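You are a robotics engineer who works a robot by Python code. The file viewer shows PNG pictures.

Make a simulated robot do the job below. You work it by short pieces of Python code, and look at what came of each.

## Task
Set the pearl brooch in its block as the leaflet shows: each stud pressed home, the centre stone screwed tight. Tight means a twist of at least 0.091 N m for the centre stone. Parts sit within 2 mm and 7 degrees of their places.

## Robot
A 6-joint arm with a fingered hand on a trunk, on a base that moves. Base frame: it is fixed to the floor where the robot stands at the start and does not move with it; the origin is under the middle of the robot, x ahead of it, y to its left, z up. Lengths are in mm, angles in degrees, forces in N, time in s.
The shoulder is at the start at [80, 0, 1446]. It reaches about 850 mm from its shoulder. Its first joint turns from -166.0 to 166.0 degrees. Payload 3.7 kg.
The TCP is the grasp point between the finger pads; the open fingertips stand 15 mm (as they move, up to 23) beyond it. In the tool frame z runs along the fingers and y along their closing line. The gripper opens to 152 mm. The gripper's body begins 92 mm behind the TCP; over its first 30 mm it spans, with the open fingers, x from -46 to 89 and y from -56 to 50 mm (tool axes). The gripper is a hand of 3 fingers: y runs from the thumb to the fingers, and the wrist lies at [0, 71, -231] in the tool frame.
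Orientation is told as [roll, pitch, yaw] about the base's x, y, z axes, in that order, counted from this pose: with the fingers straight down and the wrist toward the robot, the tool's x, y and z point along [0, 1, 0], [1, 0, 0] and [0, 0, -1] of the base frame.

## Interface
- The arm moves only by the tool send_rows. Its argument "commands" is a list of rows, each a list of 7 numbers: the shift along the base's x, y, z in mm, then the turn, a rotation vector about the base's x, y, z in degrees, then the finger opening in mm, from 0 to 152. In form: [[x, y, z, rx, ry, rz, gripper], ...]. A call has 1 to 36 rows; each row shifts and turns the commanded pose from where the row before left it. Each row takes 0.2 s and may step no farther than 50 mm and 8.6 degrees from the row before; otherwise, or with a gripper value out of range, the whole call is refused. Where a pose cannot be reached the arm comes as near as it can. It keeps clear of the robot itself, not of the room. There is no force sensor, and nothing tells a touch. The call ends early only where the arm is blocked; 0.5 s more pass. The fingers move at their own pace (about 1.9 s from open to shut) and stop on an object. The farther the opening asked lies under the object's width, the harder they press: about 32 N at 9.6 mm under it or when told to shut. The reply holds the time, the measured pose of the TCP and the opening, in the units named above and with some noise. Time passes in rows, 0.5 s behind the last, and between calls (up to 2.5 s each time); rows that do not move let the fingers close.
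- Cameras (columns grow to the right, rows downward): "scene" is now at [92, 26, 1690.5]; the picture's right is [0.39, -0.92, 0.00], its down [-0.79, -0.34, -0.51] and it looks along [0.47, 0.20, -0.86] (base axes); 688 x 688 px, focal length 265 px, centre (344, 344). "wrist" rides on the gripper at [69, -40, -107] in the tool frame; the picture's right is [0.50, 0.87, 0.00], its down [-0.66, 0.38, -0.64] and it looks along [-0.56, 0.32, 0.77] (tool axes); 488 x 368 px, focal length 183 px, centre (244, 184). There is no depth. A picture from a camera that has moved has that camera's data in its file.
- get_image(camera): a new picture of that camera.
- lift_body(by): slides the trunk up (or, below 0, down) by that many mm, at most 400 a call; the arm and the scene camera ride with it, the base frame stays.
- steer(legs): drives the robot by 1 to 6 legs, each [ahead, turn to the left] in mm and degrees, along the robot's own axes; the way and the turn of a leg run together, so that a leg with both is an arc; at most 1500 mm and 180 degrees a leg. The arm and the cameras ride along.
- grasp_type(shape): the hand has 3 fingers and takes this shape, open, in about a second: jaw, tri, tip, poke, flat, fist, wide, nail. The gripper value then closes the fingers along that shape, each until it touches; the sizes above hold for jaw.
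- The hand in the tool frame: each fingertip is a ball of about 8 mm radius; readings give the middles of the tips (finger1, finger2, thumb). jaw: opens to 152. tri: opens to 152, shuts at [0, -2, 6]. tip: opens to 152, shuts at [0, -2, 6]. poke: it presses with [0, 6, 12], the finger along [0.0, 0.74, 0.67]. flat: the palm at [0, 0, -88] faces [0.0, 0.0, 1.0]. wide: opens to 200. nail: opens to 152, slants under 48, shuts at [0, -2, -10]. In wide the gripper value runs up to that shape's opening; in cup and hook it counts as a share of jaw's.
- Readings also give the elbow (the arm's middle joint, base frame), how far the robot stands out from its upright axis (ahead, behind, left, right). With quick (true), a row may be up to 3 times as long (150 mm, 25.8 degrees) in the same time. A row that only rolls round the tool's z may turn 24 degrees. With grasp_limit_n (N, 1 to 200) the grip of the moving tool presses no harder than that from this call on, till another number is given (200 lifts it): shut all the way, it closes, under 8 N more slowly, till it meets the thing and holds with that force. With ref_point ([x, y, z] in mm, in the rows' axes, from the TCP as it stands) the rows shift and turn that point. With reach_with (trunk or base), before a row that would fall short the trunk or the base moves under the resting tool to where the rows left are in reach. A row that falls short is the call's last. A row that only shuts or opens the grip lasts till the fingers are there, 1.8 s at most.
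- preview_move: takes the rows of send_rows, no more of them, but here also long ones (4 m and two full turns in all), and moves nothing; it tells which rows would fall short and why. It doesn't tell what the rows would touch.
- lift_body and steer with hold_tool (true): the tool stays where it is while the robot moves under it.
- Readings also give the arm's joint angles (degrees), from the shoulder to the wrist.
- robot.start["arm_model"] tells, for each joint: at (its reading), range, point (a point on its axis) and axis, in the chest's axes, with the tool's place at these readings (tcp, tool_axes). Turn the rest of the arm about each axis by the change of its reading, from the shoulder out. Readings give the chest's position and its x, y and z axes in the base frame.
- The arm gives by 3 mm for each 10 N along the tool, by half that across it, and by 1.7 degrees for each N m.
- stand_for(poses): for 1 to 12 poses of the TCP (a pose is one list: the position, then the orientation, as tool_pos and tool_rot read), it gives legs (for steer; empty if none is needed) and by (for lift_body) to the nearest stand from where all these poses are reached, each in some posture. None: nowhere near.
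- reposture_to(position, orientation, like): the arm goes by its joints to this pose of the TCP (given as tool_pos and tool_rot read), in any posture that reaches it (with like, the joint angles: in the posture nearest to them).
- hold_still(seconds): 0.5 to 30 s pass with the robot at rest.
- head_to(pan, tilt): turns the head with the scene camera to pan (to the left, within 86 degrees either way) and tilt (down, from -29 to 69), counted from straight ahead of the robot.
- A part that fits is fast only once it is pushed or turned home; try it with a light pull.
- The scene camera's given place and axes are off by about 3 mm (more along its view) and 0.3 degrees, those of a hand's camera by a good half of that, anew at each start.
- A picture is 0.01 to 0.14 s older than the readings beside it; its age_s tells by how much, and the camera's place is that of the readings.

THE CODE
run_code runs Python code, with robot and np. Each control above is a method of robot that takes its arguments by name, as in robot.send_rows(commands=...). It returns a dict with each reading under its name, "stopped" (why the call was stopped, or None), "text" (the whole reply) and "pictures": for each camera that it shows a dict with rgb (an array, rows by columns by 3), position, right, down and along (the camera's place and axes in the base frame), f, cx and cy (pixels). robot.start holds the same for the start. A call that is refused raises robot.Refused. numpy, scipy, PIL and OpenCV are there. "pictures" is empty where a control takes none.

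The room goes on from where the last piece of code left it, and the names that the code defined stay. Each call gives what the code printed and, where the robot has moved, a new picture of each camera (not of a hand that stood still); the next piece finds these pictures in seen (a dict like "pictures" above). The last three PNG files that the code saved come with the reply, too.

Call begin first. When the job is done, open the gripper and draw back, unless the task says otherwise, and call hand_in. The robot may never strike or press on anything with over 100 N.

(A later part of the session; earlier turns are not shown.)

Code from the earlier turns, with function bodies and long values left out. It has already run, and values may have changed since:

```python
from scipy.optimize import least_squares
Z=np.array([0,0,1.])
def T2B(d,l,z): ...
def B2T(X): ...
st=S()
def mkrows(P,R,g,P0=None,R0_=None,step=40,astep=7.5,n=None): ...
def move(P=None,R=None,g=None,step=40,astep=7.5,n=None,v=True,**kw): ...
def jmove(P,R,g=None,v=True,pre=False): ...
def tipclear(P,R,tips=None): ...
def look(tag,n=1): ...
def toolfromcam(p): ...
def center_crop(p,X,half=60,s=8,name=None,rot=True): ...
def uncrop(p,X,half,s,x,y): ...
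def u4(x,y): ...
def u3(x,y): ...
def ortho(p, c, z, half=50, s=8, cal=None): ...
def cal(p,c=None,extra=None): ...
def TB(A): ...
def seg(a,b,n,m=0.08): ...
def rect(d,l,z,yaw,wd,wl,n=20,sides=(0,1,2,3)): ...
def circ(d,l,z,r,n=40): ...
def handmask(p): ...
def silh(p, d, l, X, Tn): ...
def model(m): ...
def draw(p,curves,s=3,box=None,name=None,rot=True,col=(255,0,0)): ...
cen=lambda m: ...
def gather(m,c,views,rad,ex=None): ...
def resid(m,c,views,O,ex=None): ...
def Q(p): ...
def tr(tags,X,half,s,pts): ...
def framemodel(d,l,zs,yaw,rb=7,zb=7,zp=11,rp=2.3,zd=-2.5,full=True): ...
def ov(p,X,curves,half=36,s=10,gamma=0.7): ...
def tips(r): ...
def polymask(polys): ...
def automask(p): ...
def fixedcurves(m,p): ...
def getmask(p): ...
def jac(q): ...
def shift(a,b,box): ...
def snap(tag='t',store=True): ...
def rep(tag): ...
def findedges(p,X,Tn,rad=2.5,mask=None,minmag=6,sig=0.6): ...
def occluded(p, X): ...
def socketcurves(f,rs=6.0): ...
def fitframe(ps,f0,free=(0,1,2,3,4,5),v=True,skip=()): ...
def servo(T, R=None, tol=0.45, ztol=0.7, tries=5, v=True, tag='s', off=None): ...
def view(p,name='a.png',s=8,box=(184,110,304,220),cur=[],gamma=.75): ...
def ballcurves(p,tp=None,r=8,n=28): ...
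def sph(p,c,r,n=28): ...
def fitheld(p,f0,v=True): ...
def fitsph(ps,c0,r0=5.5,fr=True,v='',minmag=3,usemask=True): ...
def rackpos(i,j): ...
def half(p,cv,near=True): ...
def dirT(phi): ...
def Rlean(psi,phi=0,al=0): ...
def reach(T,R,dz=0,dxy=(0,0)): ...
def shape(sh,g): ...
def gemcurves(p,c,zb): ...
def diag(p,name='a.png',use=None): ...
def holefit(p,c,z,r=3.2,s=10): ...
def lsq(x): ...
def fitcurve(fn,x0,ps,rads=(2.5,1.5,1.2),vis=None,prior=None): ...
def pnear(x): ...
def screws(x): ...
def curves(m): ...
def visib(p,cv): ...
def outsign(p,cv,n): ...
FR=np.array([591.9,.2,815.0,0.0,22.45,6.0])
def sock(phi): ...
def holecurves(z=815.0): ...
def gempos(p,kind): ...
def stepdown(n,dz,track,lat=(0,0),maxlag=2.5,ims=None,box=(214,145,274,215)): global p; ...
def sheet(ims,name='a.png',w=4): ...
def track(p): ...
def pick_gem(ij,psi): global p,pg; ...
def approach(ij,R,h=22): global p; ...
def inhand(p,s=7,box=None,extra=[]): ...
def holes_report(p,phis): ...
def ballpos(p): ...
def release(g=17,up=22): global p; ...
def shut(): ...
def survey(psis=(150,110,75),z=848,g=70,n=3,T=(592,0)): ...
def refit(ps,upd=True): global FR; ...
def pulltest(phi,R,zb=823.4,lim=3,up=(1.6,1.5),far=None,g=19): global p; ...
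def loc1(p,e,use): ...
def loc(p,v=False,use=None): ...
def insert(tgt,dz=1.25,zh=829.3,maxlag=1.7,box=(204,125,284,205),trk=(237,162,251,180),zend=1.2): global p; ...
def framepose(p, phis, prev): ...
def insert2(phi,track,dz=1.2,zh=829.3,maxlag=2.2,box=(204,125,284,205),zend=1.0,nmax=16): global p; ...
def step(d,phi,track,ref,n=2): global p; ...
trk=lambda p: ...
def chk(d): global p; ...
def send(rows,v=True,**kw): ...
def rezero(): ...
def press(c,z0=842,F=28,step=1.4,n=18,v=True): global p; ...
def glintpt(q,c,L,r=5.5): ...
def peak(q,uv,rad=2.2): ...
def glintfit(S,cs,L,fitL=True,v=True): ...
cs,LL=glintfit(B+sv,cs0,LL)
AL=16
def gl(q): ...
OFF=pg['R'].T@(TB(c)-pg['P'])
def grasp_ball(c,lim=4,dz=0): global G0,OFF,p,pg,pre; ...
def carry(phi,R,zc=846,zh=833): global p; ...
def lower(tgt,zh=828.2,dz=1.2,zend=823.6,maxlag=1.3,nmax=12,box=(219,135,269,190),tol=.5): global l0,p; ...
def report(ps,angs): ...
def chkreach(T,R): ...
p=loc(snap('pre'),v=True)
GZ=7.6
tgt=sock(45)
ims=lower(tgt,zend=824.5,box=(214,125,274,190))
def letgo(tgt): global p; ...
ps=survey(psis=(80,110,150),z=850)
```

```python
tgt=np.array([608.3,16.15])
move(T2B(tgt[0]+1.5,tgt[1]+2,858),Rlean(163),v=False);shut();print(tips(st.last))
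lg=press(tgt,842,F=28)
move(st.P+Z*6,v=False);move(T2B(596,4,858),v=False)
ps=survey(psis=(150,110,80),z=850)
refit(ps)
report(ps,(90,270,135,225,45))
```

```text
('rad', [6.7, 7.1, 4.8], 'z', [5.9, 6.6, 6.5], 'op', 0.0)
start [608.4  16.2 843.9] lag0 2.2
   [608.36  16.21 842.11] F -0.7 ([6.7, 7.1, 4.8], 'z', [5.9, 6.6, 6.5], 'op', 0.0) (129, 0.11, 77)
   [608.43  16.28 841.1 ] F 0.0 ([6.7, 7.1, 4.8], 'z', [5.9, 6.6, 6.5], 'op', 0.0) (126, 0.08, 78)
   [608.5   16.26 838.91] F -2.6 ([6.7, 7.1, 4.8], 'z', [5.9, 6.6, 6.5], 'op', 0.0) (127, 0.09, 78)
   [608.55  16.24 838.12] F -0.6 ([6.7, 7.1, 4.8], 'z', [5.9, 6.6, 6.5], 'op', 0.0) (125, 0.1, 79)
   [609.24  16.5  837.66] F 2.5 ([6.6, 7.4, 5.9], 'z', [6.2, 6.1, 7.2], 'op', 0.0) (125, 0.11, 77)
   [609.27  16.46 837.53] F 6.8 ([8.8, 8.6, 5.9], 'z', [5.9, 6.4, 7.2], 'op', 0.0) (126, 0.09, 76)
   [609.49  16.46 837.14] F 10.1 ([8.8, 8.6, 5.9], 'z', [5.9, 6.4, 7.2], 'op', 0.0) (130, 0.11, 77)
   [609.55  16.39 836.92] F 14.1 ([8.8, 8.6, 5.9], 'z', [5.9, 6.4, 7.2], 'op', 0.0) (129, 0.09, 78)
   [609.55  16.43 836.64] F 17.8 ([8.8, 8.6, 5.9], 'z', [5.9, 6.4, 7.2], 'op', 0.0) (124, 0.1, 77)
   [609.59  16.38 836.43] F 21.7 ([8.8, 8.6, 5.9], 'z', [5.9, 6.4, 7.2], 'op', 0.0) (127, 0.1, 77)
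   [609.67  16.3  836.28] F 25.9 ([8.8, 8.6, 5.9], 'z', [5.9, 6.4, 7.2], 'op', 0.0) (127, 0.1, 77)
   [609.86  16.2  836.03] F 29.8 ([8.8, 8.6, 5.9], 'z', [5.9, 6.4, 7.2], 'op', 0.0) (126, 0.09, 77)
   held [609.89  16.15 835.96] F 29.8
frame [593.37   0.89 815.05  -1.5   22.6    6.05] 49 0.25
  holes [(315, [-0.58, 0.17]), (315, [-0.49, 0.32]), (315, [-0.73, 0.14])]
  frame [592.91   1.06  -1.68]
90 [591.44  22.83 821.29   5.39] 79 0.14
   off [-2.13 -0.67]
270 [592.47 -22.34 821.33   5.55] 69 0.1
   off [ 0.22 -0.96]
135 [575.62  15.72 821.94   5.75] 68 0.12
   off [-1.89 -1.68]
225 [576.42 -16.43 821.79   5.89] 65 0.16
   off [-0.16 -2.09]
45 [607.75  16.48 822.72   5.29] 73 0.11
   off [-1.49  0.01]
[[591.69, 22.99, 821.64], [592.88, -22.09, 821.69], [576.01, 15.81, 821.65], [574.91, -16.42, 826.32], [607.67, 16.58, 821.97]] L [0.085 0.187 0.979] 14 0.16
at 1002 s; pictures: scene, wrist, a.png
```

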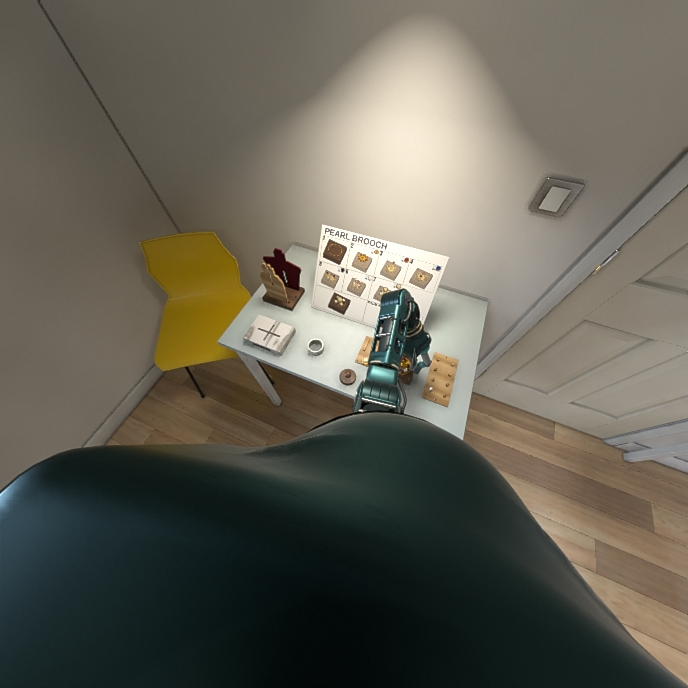

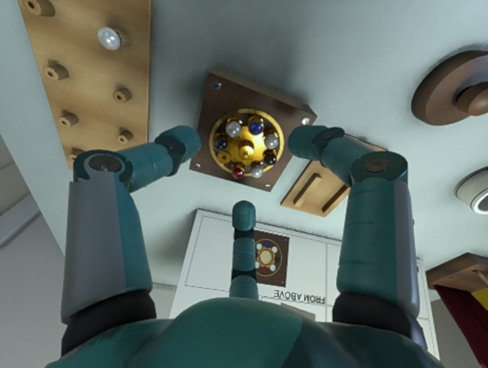

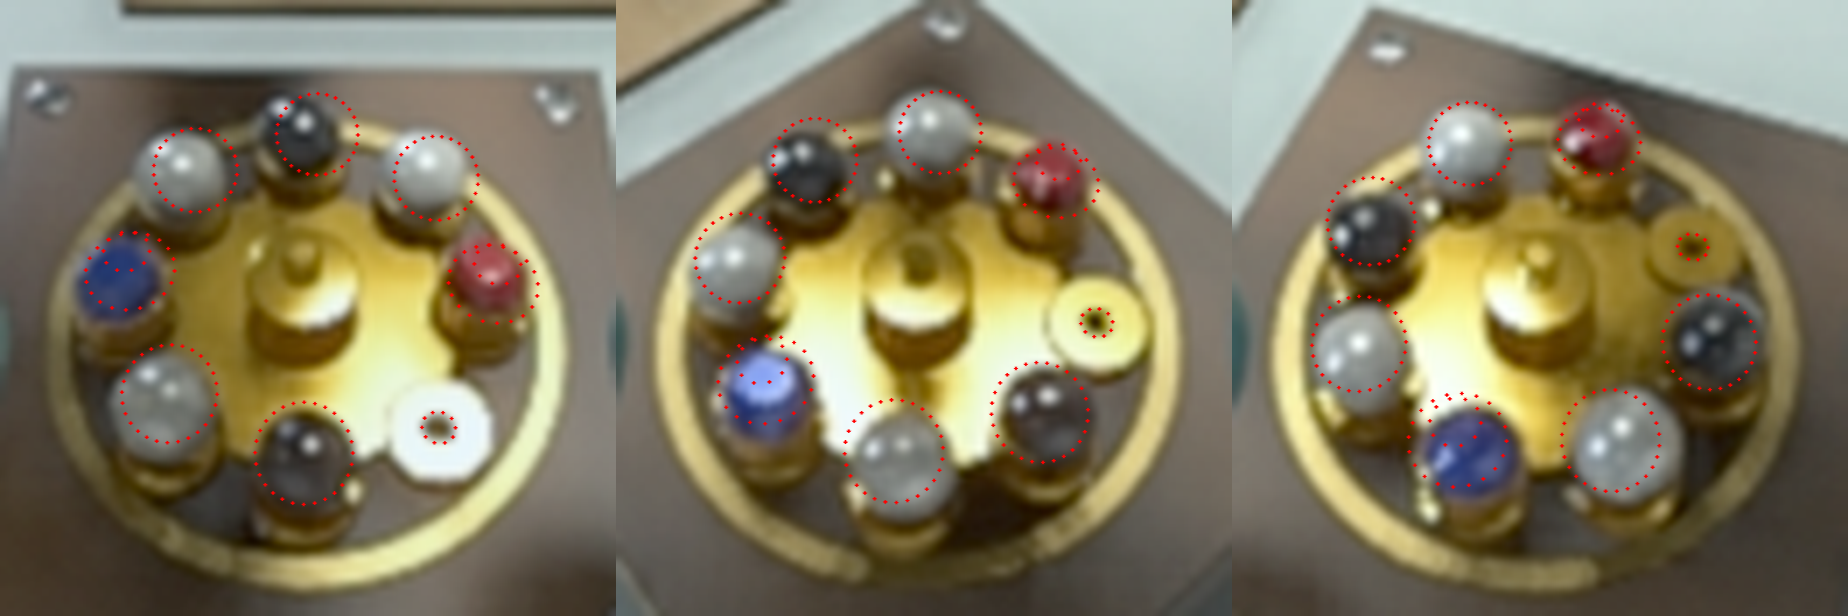

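```python
def framefrom(ps,angs,v=True):
    for it in range(2):
        X=np.array([fitsph(ps,[*sock(a),821.6],5.5,fr=True)[:2] for a in angs]);A_=np.radians(angs)
        g=lambda x:(x[:2]+22.5*np.stack([np.cos(A_+np.radians(x[2])),np.sin(A_+np.radians(x[2]))],1)-X).ravel()
        s=least_squares(g,FR[[0,1,3]],loss='soft_l1',f_scale=.2);FR[[0,1,3]]=s.x
    if v: print('frame',s.x.round(2),np.abs(s.fun).max().round(2))
framefrom(ps,[90,270,135,225,45]);print(sock(315),[holefit(q,sock(315),815)[0] for q in ps])
glintfit(ps,[[*sock(a),821.7] for a in (90,270,135,225,45)],LL,False)
Rp=Rlean(102,342,AL);R=Rlean(77,317,AL)
print(chkreach(np.r_[rackpos(0,0),814],Rp),chkreach(np.r_[rackpos(0,0),860],Rp),chkreach(np.r_[sock(315),829],R),chkreach(np.r_[sock(315),856],R))
move(T2B(595,0,866),Rlean(100),v=False)
send([[0,0,0,0,0,0,20]],v=False,grasp_limit_n=200);st.last=robot.hold_still(seconds=1.5)
move(T2B(562,-105,862),Rp,v=False)
c=approach((0,0),Rp)
off=np.array([0,0,GZ]);move(st.P-Z*(B2T(p['P']+p['R']@off)[2]-c[2]-3),n=5,v=False)
p=loc(look('pre',2),v=True);print(B2T(p['P']+p['R']@off)-c,tips(st.last))
view(p,'a.png',cur=[sph(p,c,5.5)],box=(204,130,284,210),s=8,gamma=.7)
```

```text
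frame [591.93   0.17   1.27] 0.58
[608.15624623 -15.34961437] [array([608.2681748 , -15.27435904]), array([608.36140152, -15.12146944]), array([608.11800569, -15.30394731])]
[[591.59, 22.85, 821.87], [592.86, -22.16, 821.83], [575.92, 15.67, 821.89], [576.85, -15.95, 821.85], [607.61, 16.52, 822.08]] L [0.085 0.187 0.979] 14 0.09
(array([   8.,   28.,    0.,   63.,  -34.,  -91., -116.]), np.float64(0.0), 'leaflet', np.float64(114.0)) (array([   8.,   28.,    0.,   74.,  -35., -100., -121.]), np.float64(0.0), 'leaflet', np.float64(138.0)) (array([ -1.,  47.,   0.,  30., -28., -97., -80.]), np.float64(0.0), 'leaflet', np.float64(62.0)) (array([  -1.,   44.,    0.,   43.,  -29., -106.,  -84.]), np.float64(0.0), 'leaflet', np.float64(76.0))
pre T [ 554.52 -112.1   816.8 ] rpy [ 13.43  -7.89 123.99] vs cmd [-0.99 -3.05  2.6 ] (140, 0.09, 76)
[-0.01854195 -0.58064766  2.8829176 ] ('rad', [17.8, 18.6, 18.2], 'z', [5.9, 5.4, 6.0], 'op', 20.0)
at 1013 s; pictures: scene, wrist, a.png
```

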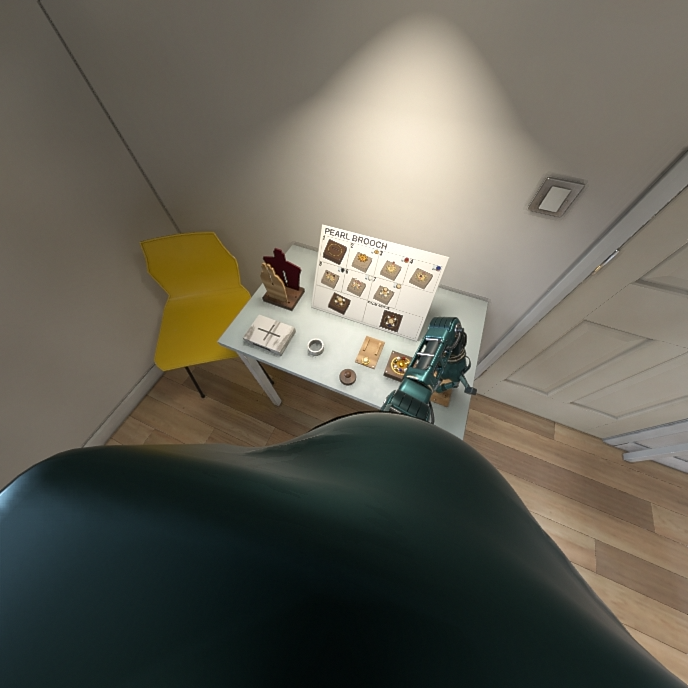

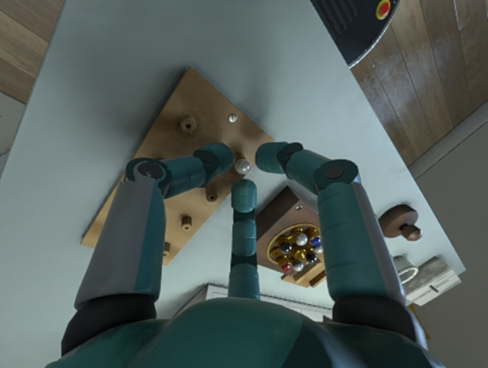

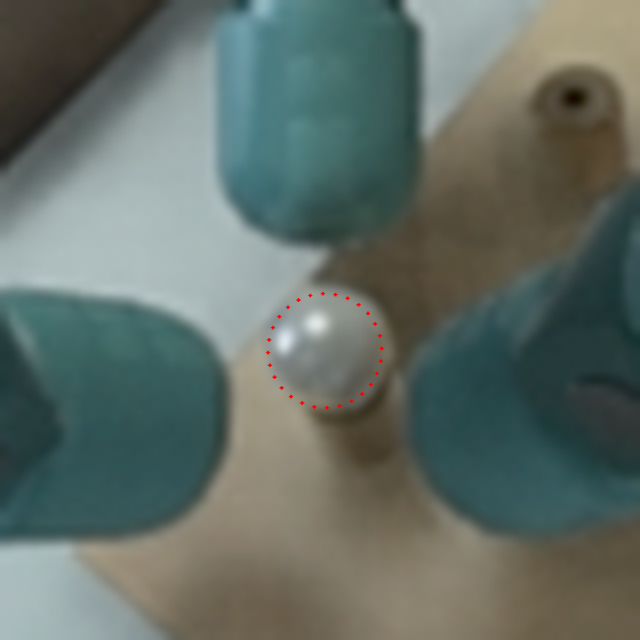

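```python
c=c+[.25,-.27,0]
P1=st.P+Z*36;P2=TB(np.r_[sock(315),846]-B2T(R@[0,0,7.6])+[1.5,2,-2.5])
rows=mkrows(P1,st.R,20,step=12)+mkrows(P2,R,20,P0=P1,step=22,astep=6)+mkrows(P2-Z*24,R,20,P0=P2,R0_=R,n=2)
t=robot.preview_move(commands=rows)['text'];print(t[:100]);assert 'every row' in t
ims=grasp_ball(c,lim=4)
assert 6.8<OFF[2]<8.3
carry(315,R);sheet(ims,'a.png',2)
```

```text
every row is in reach
fingertips at the last pose, as now bent (base frame): [[551.0, 229.0, 828.0],
pre [ 552.98 -111.16  806.69] [ 552.86 -111.13  806.6 ]
grip T [ 554.99 -112.01  814.07] rpy [ 13.4   -7.88 123.91] vs cmd [-1.15 -2.97  2.17] (130, 0.09, 72)
[0.11 0.23 7.81] [1.08 0.57] ('rad', [12.6, 11.3, 11.5], 'z', [6.0, 5.7, 5.9], 'op', 6.7)
lifted ('rad', [12.6, 11.3, 11.5], 'z', [6.0, 5.7, 5.9], 'op', 7.0) (array([1.02, 0.75]), np.float64(0.53))
over T [610.13 -18.86 853.81] rpy [13.86 -7.76 99.11] vs cmd [-1.15 -3.79  2.86] (187, 0.1, 114)
('rad', [11.4, 11.3, 11.5], 'z', [5.7, 5.7, 5.9], 'op', 7.0) (array([1.16, 0.39]), np.float64(0.62))
over T [609.14 -16.61 840.15] rpy [13.65 -8.05 99.13] vs cmd [-1.8  -3.36  2.55] (166, 0.11, 97)
[-0.6098454   0.46092879 10.99353411] ('rad', [11.4, 11.3, 11.5], 'z', [5.7, 5.7, 5.9], 'op', 7.0) (array([1.11, 0.39]), np.float64(0.59)) 1024.4
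at 1024 s; pictures: scene, wrist, b.png, a.png
```

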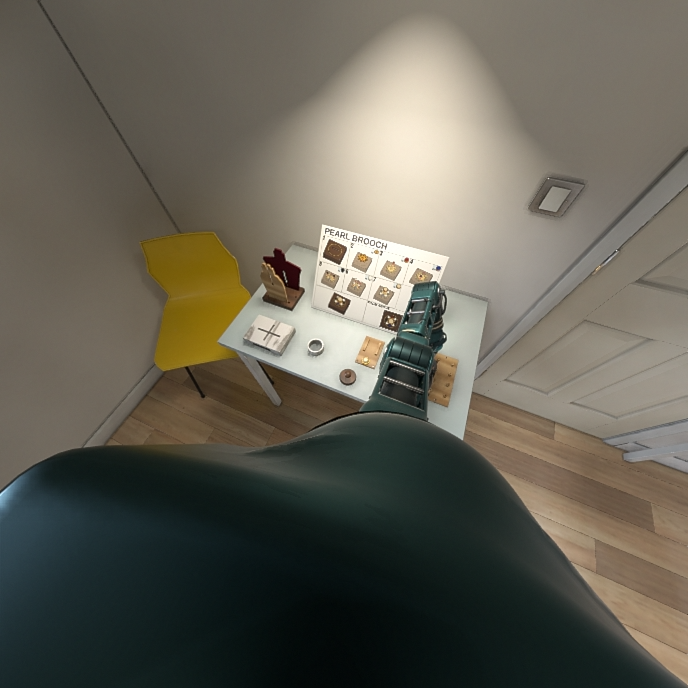

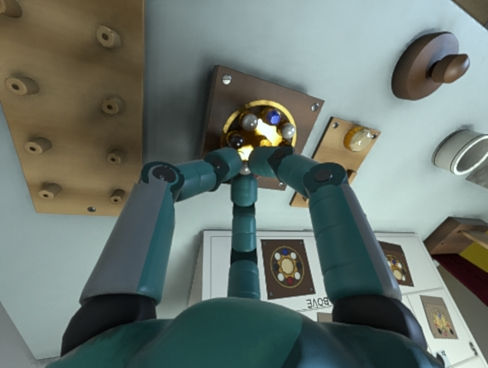

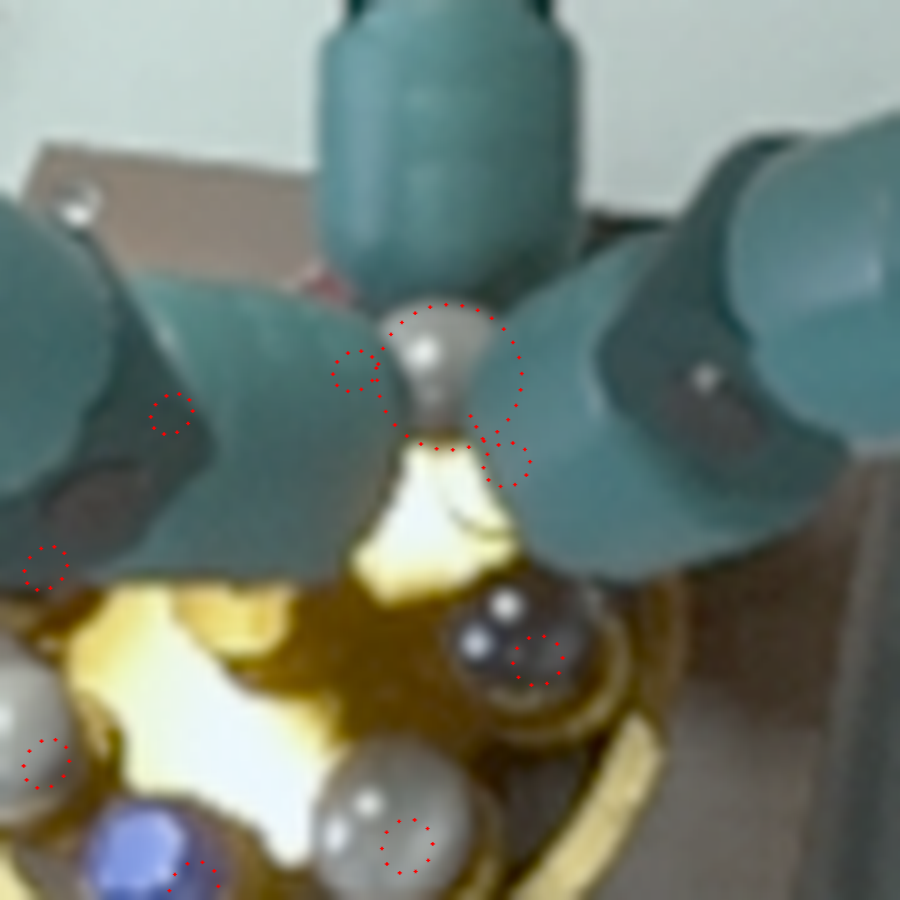

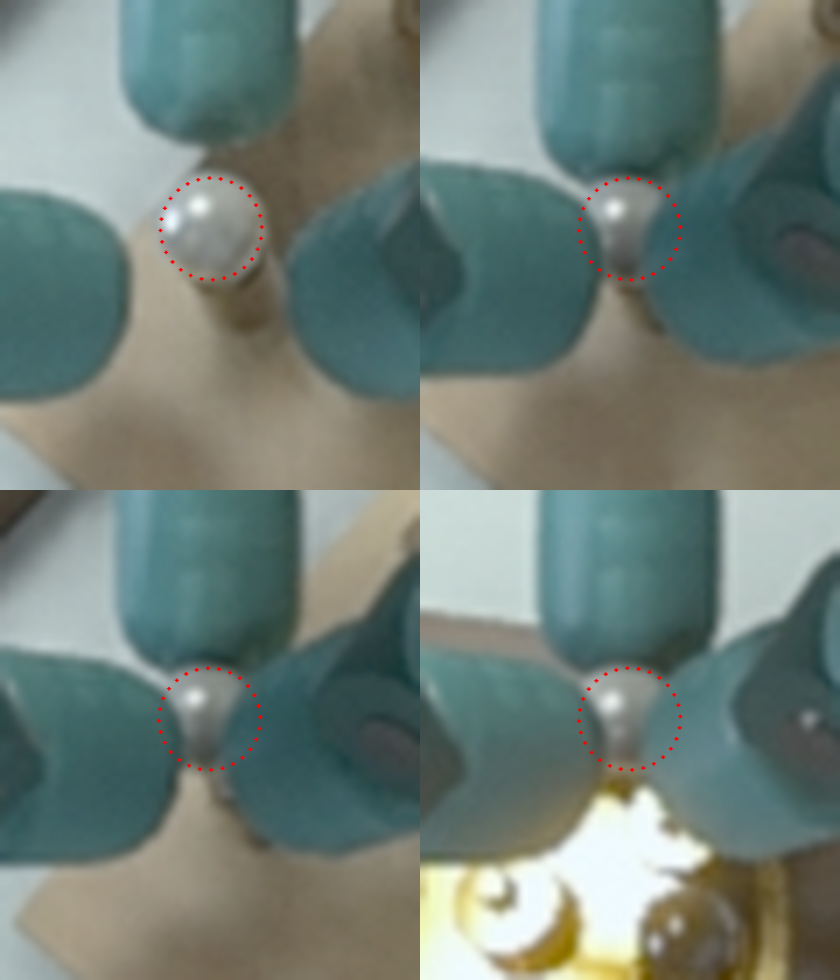

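```python
tgt=np.array([608.2,-15.28])
ims=lower(tgt+[.07,-.24],zend=824.9,box=(214,125,274,190));sheet(ims,'a.png',4)
```

```text
1025.4 [0.49 0.2 ] 828.14 lag -0.03 [1.12 0.4 ] [11.4, 11.3, 11.5] 7.0 (165, 0.09, 99)
1026.0 [0.37 0.51] 826.14 lag -0.83 [1.1  0.38] [11.4, 11.3, 11.5] 7.0 (162, 0.09, 99)
1026.6 [0.21 0.56] 825.18 lag -0.6 [1.09 0.39] [11.4, 11.3, 11.5] 7.0 (163, 0.09, 98)
1027.3 [0.29 0.55] 824.22 lag -0.35 [-2.04  0.74] [9.3, 7.9, 8.1] 7.0 (158, 0.1, 98)
at 1027 s; pictures: scene, wrist, a.png
```

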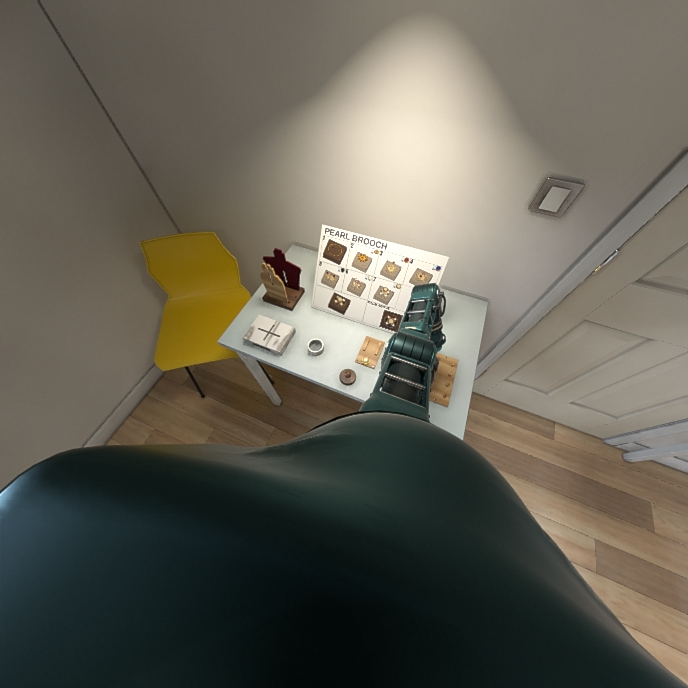

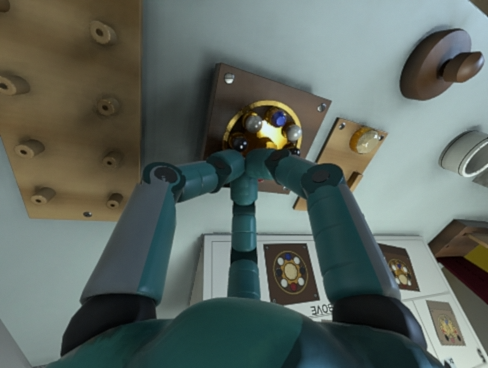

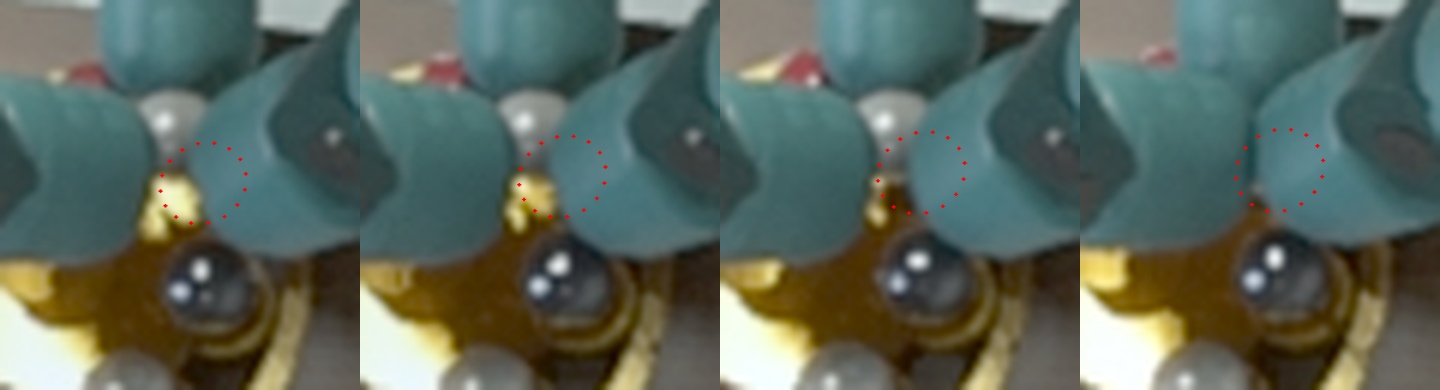

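```python
letgo(tgt)
import shutil;shutil.copy('a.png','b.png')
DONE=[0,180,90,270,135,225,45,315]
move(T2B(600,-8,862),Rlean(85),v=False)
ps=survey(psis=(150,110,80),z=850)
framefrom(ps,[90,270,135,225,45,315])
report(ps,(90,270,135,225,45,315))
```

```text
chk T [610.78 -16.75 835.13] rpy [13.64 -8.03 99.14] vs cmd [-0.49 -2.72  3.1 ] (171, 0.1, 103)
('rad', [14.0, 14.5, 13.9], 'z', [5.7, 6.1, 6.2], 'op', 11.5)
chk T [610.03 -16.29 837.76] rpy [13.63 -8.   99.12] vs cmd [-1.24 -2.26  2.74] (164, 0.09, 99)
('rad', [14.0, 14.5, 13.9], 'z', [5.7, 6.1, 6.2], 'op', 11.5)
chk T [610.04 -16.35 842.37] rpy [13.54 -8.08 99.14] vs cmd [-1.23 -2.32  2.35] (176, 0.11, 105)
('rad', [14.0, 14.5, 13.9], 'z', [5.7, 6.1, 6.2], 'op', 11.5)
chk T [609.53 -16.88 856.39] rpy [13.66 -8.07 99.13] vs cmd [-1.74 -2.85  2.37] (177, 0.12, 102)
('rad', [14.0, 14.5, 13.9], 'z', [5.7, 6.1, 6.2], 'op', 11.5)
frame [591.75   0.39   1.46] 1.0
90 [591.01  22.74 821.46   5.56] 72 0.13
   off [-0.17 -0.09]
270 [592.39 -21.94 821.09   5.44] 66 0.09
   off [0.07 0.12]
135 [575.62  15.92 822.39   5.61] 69 0.12
   off [0.14 0.07]
225 [575.83 -16.92 825.27   5.14] 71 0.16
   off [-0.46 -1.04]
45 [607.86  16.7  822.38   5.42] 68 0.14
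   off [0.65 0.04]
315 [607.97 -14.9  822.19   5.72] 70 0.09
   off [-0.05  0.18]
[[588.99, 21.04, 826.52], [592.67, -22.16, 821.92], [575.87, 15.86, 822.16], [576.79, -15.82, 821.95], [607.65, 16.75, 822.18], [608.08, -14.97, 822.15]] L [0.085 0.187 0.979] 17 0.11
at 1046 s; pictures: scene, wrist, b.png, a.png
```

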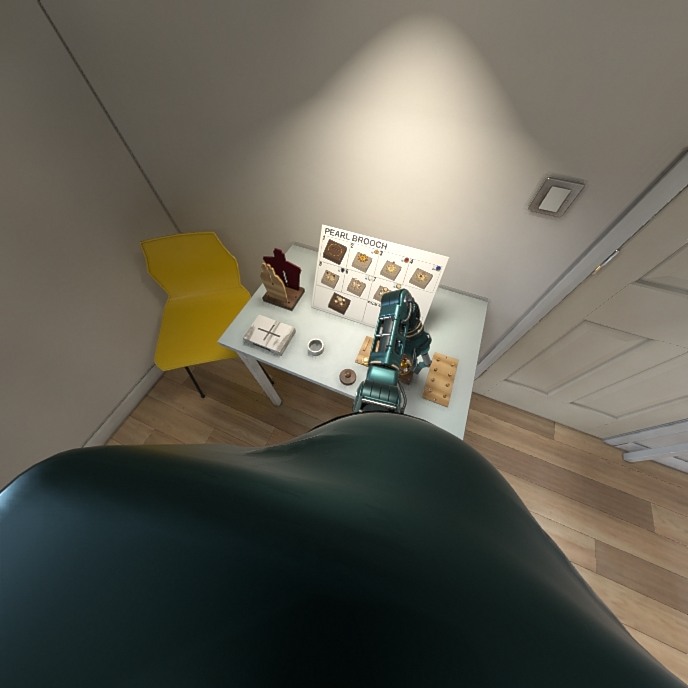

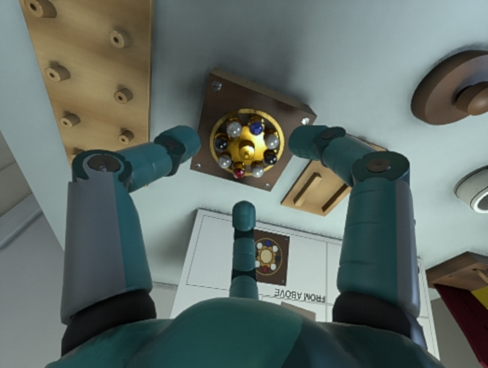

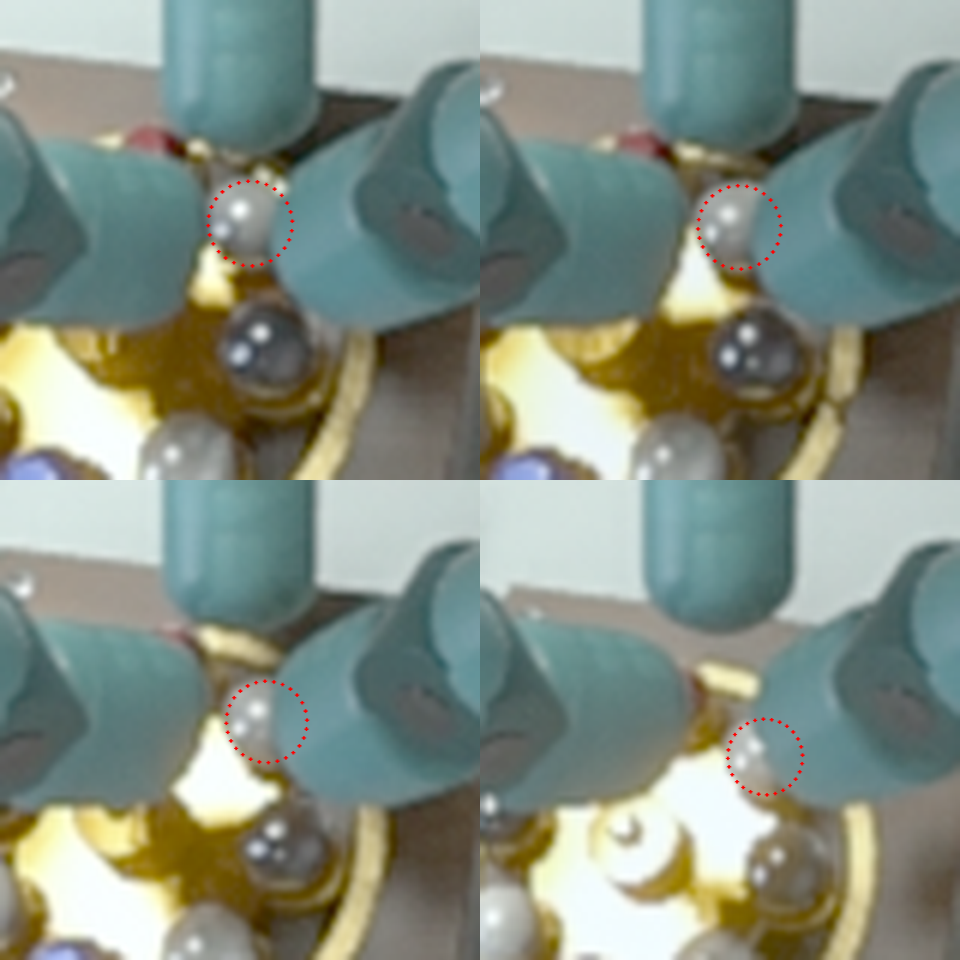

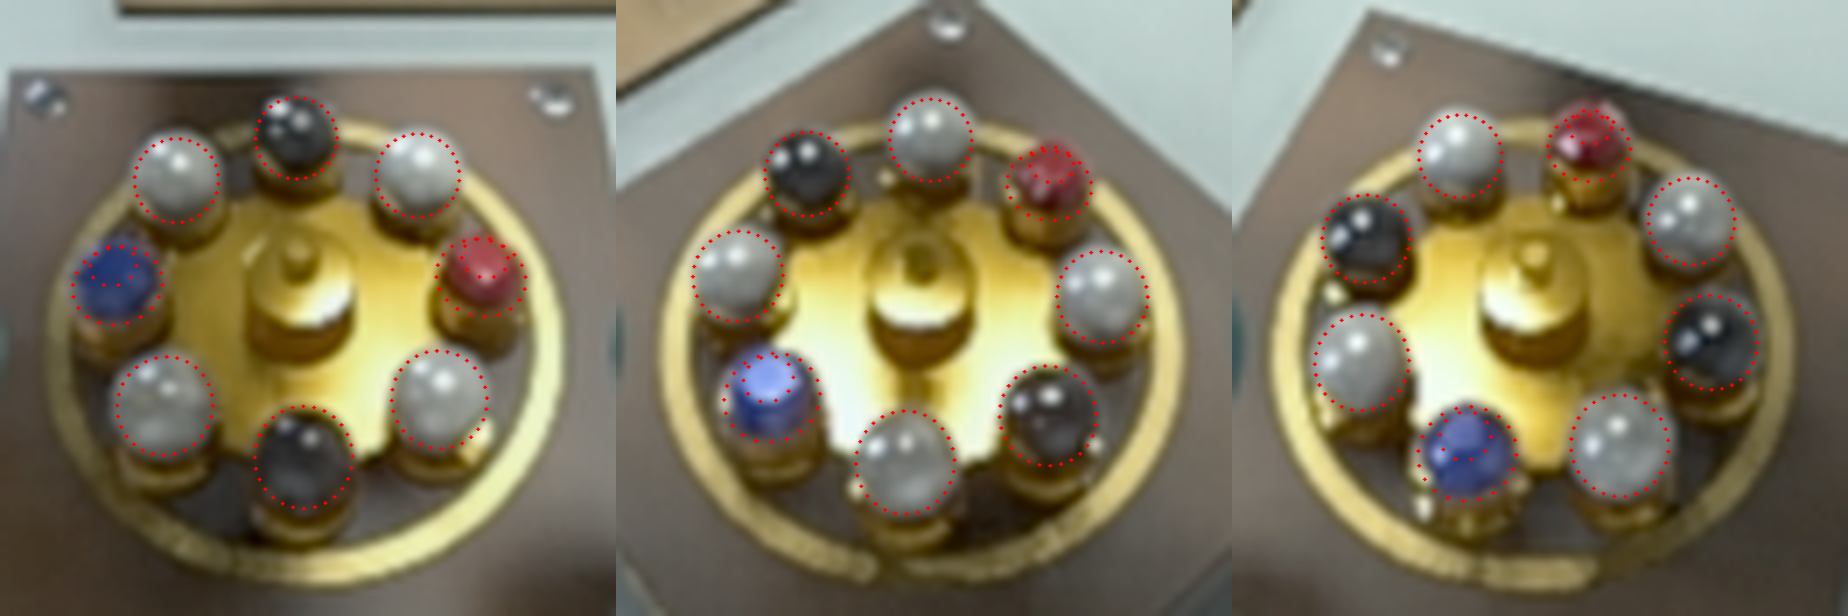

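```python
FR[[0,1,3]]=[591.85,0.35,1.5]
tgt=sock(315)
move(T2B(tgt[0]+1.5,tgt[1]+2,858),Rlean(78),v=False);shut();print(tips(st.last))
lg=press(tgt,842,F=28)
move(st.P+Z*6,v=False);move(T2B(596,0,858),Rlean(85),v=False)
ps=survey(psis=(150,110,80),z=850)
framefrom(ps,[90,270,135,45,315])
report(ps,(90,270,135,225,45,315))
```

```text
('rad', [5.2, 5.9, 4.6], 'z', [5.1, 6.4, 6.5], 'op', 0.0)
start [608.4 -15.2 843.3] lag0 3.3
   [608.24 -14.93 841.8 ] F -0.1 ([5.2, 5.9, 4.6], 'z', [5.1, 6.4, 6.5], 'op', 0.0) (176, 0.08, 113)
   [607.86 -14.94 840.4 ] F -0.0 ([5.2, 5.9, 4.6], 'z', [5.1, 6.4, 6.5], 'op', 0.0) (174, 0.08, 109)
   [608.08 -14.98 838.77] F -0.8 ([5.2, 5.9, 4.6], 'z', [5.1, 6.4, 6.5], 'op', 0.0) (175, 0.08, 111)
   [608.4  -14.92 838.01] F 1.4 ([6.3, 7.8, 5.3], 'z', [6.3, 7.2, 6.7], 'op', 0.0) (174, 0.07, 112)
   [608.55 -15.03 837.72] F 5.0 ([8.6, 7.4, 5.3], 'z', [5.6, 7.2, 6.7], 'op', 0.0) (175, 0.07, 112)
   [608.38 -15.21 837.29] F 8.3 ([8.6, 7.4, 5.3], 'z', [5.6, 7.2, 6.7], 'op', 0.0) (176, 0.08, 113)
   [608.58 -15.01 836.97] F 11.9 ([8.6, 7.4, 5.3], 'z', [5.6, 7.2, 6.7], 'op', 0.0) (175, 0.08, 113)
   [608.65 -15.1  836.67] F 15.6 ([8.6, 7.4, 5.3], 'z', [5.6, 7.2, 6.7], 'op', 0.0) (173, 0.08, 112)
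   [608.98 -15.39 836.28] F 18.9 ([8.6, 7.4, 5.3], 'z', [5.6, 7.2, 6.7], 'op', 0.0) (175, 0.08, 113)
   [608.86 -15.36 836.19] F 23.3 ([8.6, 7.4, 5.3], 'z', [5.6, 7.2, 6.7], 'op', 0.0) (174, 0.09, 111)
   [609.09 -15.42 835.7 ] F 26.3 ([8.6, 7.4, 5.3], 'z', [5.6, 7.2, 6.7], 'op', 0.0) (174, 0.07, 109)
   [609.17 -15.49 835.53] F 30.4 ([8.6, 7.4, 5.3], 'z', [5.6, 7.2, 6.7], 'op', 0.0) (174, 0.07, 108)
   held [609.15 -15.43 835.56] F 30.4
frame [591.85   0.97   1.15] 0.64
90 [590.75  22.85 822.21   5.59] 76 0.14
   off [-0.64 -0.57]
270 [592.32 -21.23 820.85   5.37] 72 0.08
   off [0.02 0.24]
135 [575.49  17.1  820.13   6.36] 71 0.14
   off [-0.17  0.58]
225 [576.08 -15.67 822.35   5.76] 68 0.11
   off [-0.22 -0.45]
45 [607.77  17.03 822.23   5.61] 68 0.11
   off [ 0.38 -0.13]
315 [608.2  -14.64 822.46   5.71] 66 0.1
   off [ 0.17 -0.06]
[[591.67, 23.65, 821.65], [592.9, -21.24, 821.46], [575.94, 16.43, 821.97], [576.67, -15.21, 821.91], [607.75, 17.26, 821.97], [608.52, -14.47, 821.85]] L [0.085 0.187 0.979] 18 0.08
at 1075 s; pictures: scene, wrist, a.png
```

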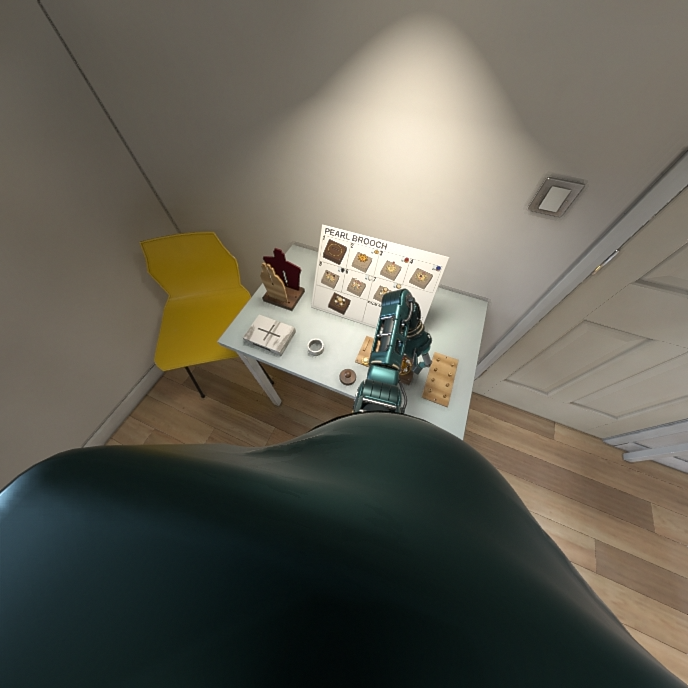

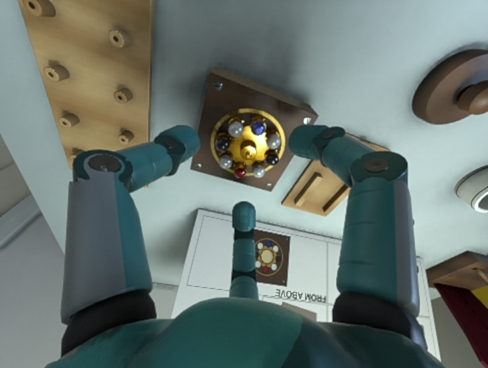

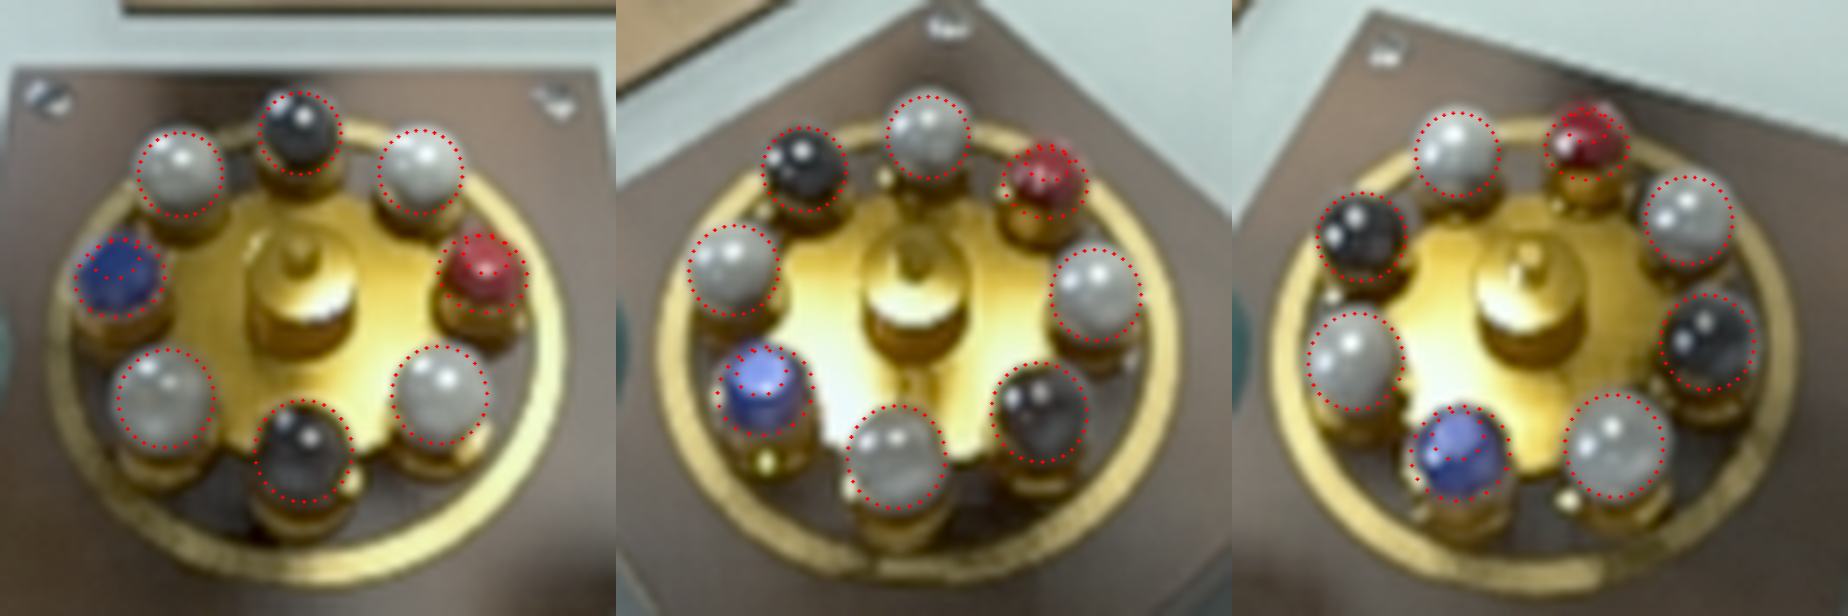

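```python
FR[[0,1,3]]=[591.95,1.0,1.3]
for a,psi in ((90,91),(135,136)):
    tgt=sock(a)
    move(T2B(tgt[0]+1.5,tgt[1]+2,858),Rlean(psi),v=False)
    if st.g>0: shut()
    print(tips(st.last))
    lg=press(tgt,842,F=28)
    move(st.P+Z*6,v=False)
move(T2B(596,3,858),Rlean(145),v=False)
ps=survey(psis=(150,110,80),z=850)
framefrom(ps,[90,270,135,45,315])
report(ps,(90,270,135,225,45,315))
```

```text
('rad', [6.0, 5.9, 4.8], 'z', [5.8, 4.7, 6.0], 'op', 0.0)
start [591.6  23.9 844.2] lag0 3.8
   [591.55  23.98 842.91] F 0.2 ([6.0, 5.9, 4.8], 'z', [5.8, 4.7, 6.0], 'op', 0.0) (145, 0.06, 99)
   [590.88  23.69 841.24] F -0.5 ([6.0, 5.9, 4.8], 'z', [5.8, 4.7, 6.0], 'op', 0.0) (146, 0.04, 101)
   [590.61  24.65 838.85] F -3.8 ([6.0, 5.9, 4.8], 'z', [5.8, 4.7, 6.0], 'op', 0.0) (137, 0.06, 94)
   [590.77  24.64 838.57] F -0.1 ([6.0, 5.9, 4.8], 'z', [5.8, 4.7, 6.0], 'op', 0.0) (138, 0.06, 94)
   [590.79  24.51 837.9 ] F 2.3 ([6.0, 6.4, 4.8], 'z', [5.8, 5.2, 6.0], 'op', 0.0) (140, 0.05, 96)
   [590.81  24.61 837.74] F 6.5 ([6.9, 6.4, 6.0], 'z', [7.5, 5.2, 6.2], 'op', 0.0) (138, 0.05, 94)
   [590.7   23.97 837.22] F 9.4 ([7.3, 8.6, 5.3], 'z', [7.1, 5.7, 7.2], 'op', 0.0) (137, 0.05, 95)
   [590.91  23.9  837.  ] F 13.3 ([7.3, 8.6, 5.3], 'z', [7.1, 5.7, 7.2], 'op', 0.0) (135, 0.06, 94)
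   [591.08  23.78 836.74] F 17.1 ([7.3, 8.6, 5.3], 'z', [7.1, 5.7, 7.2], 'op', 0.0) (132, 0.06, 92)
   [591.29  23.55 836.36] F 20.5 ([7.3, 8.6, 5.3], 'z', [7.1, 5.7, 7.2], 'op', 0.0) (132, 0.06, 92)
   [591.33  23.55 836.13] F 24.5 ([7.3, 8.6, 5.3], 'z', [7.1, 5.7, 7.2], 'op', 0.0) (134, 0.07, 93)
   [591.36  23.45 835.97] F 28.6 ([7.3, 8.6, 5.3], 'z', [7.1, 5.7, 7.2], 'op', 0.0) (131, 0.05, 89)
   held [591.43  23.45 835.94] F 28.6
('rad', [5.7, 6.2, 5.5], 'z', [6.6, 5.1, 6.1], 'op', 0.0)
start [576.   16.5 843.3] lag0 4.2
   [575.37  16.2  841.41] F -0.9 ([5.7, 5.3, 5.5], 'z', [6.6, 5.2, 6.1], 'op', 0.0) (109, 0.06, 72)
   [576.4   16.27 840.37] F 0.0 ([5.7, 5.3, 5.5], 'z', [6.6, 5.2, 6.1], 'op', 0.0) (113, 0.07, 74)
   [576.3   16.18 839.36] F 1.3 ([6.6, 5.3, 5.5], 'z', [5.7, 5.2, 6.1], 'op', 0.0) (112, 0.08, 68)
   [576.24  16.23 838.32] F 2.5 ([6.8, 6.5, 5.9], 'z', [6.6, 4.5, 7.1], 'op', 0.0) (108, 0.1, 67)
   [576.43  16.48 837.33] F 3.9 ([7.9, 8.1, 5.9], 'z', [5.6, 5.6, 7.1], 'op', 0.0) (101, 0.06, 66)
   [576.47  16.38 836.91] F 7.1 ([7.9, 8.1, 5.9], 'z', [5.6, 5.6, 7.1], 'op', 0.0) (102, 0.06, 66)
   [576.47  16.44 836.58] F 10.7 ([7.9, 8.1, 5.9], 'z', [5.6, 5.6, 7.1], 'op', 0.0) (97, 0.06, 66)
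   [576.57  16.33 836.34] F 14.6 ([7.9, 8.1, 5.9], 'z', [5.6, 5.6, 7.1], 'op', 0.0) (95, 0.06, 64)
   [576.63  16.24 836.18] F 18.7 ([7.9, 8.1, 5.9], 'z', [5.6, 5.6, 7.1], 'op', 0.0) (97, 0.06, 64)
   [576.71  15.8  836.21] F 23.5 ([7.9, 8.1, 5.9], 'z', [5.6, 5.6, 7.1], 'op', 0.0) (103, 0.08, 61)
   [576.81  15.82 835.97] F 27.3 ([7.9, 8.1, 5.9], 'z', [5.6, 5.6, 7.1], 'op', 0.0) (102, 0.09, 60)
   [576.86  15.85 835.68] F 31.0 ([7.9, 8.1, 5.9], 'z', [5.6, 5.6, 7.1], 'op', 0.0) (103, 0.08, 63)
   held [576.94  15.96 835.65] F 31.0
frame [591.62   1.24  -0.35] 0.26
90 [591.62  23.71 821.19   5.44] 71 0.12
   off [-0.14  0.02]
270 [591.53 -21.15 821.23   5.37] 74 0.09
   off [0.05 0.06]
135 [575.58  17.39 820.86   6.19] 72 0.11
   off [-0.26  0.18]
225 [575.52 -15.1  822.35   5.74] 66 0.13
   off [-0.13 -0.57]
45 [607.89  17.02 823.21   5.08] 75 0.13
   off [0.29 0.  ]
315 [607.46 -15.01 822.22   5.96] 67 0.14
   off [ 0.06 -0.28]
[[591.92, 23.66, 821.84], [591.9, -21.04, 821.59], [576.04, 17.13, 821.89], [576.1, -14.65, 822.15], [607.79, 17.18, 821.97], [607.86, -14.62, 821.86]] L [0.085 0.187 0.979] 18 0.07
at 1117 s; pictures: scene, wrist, a.png
```

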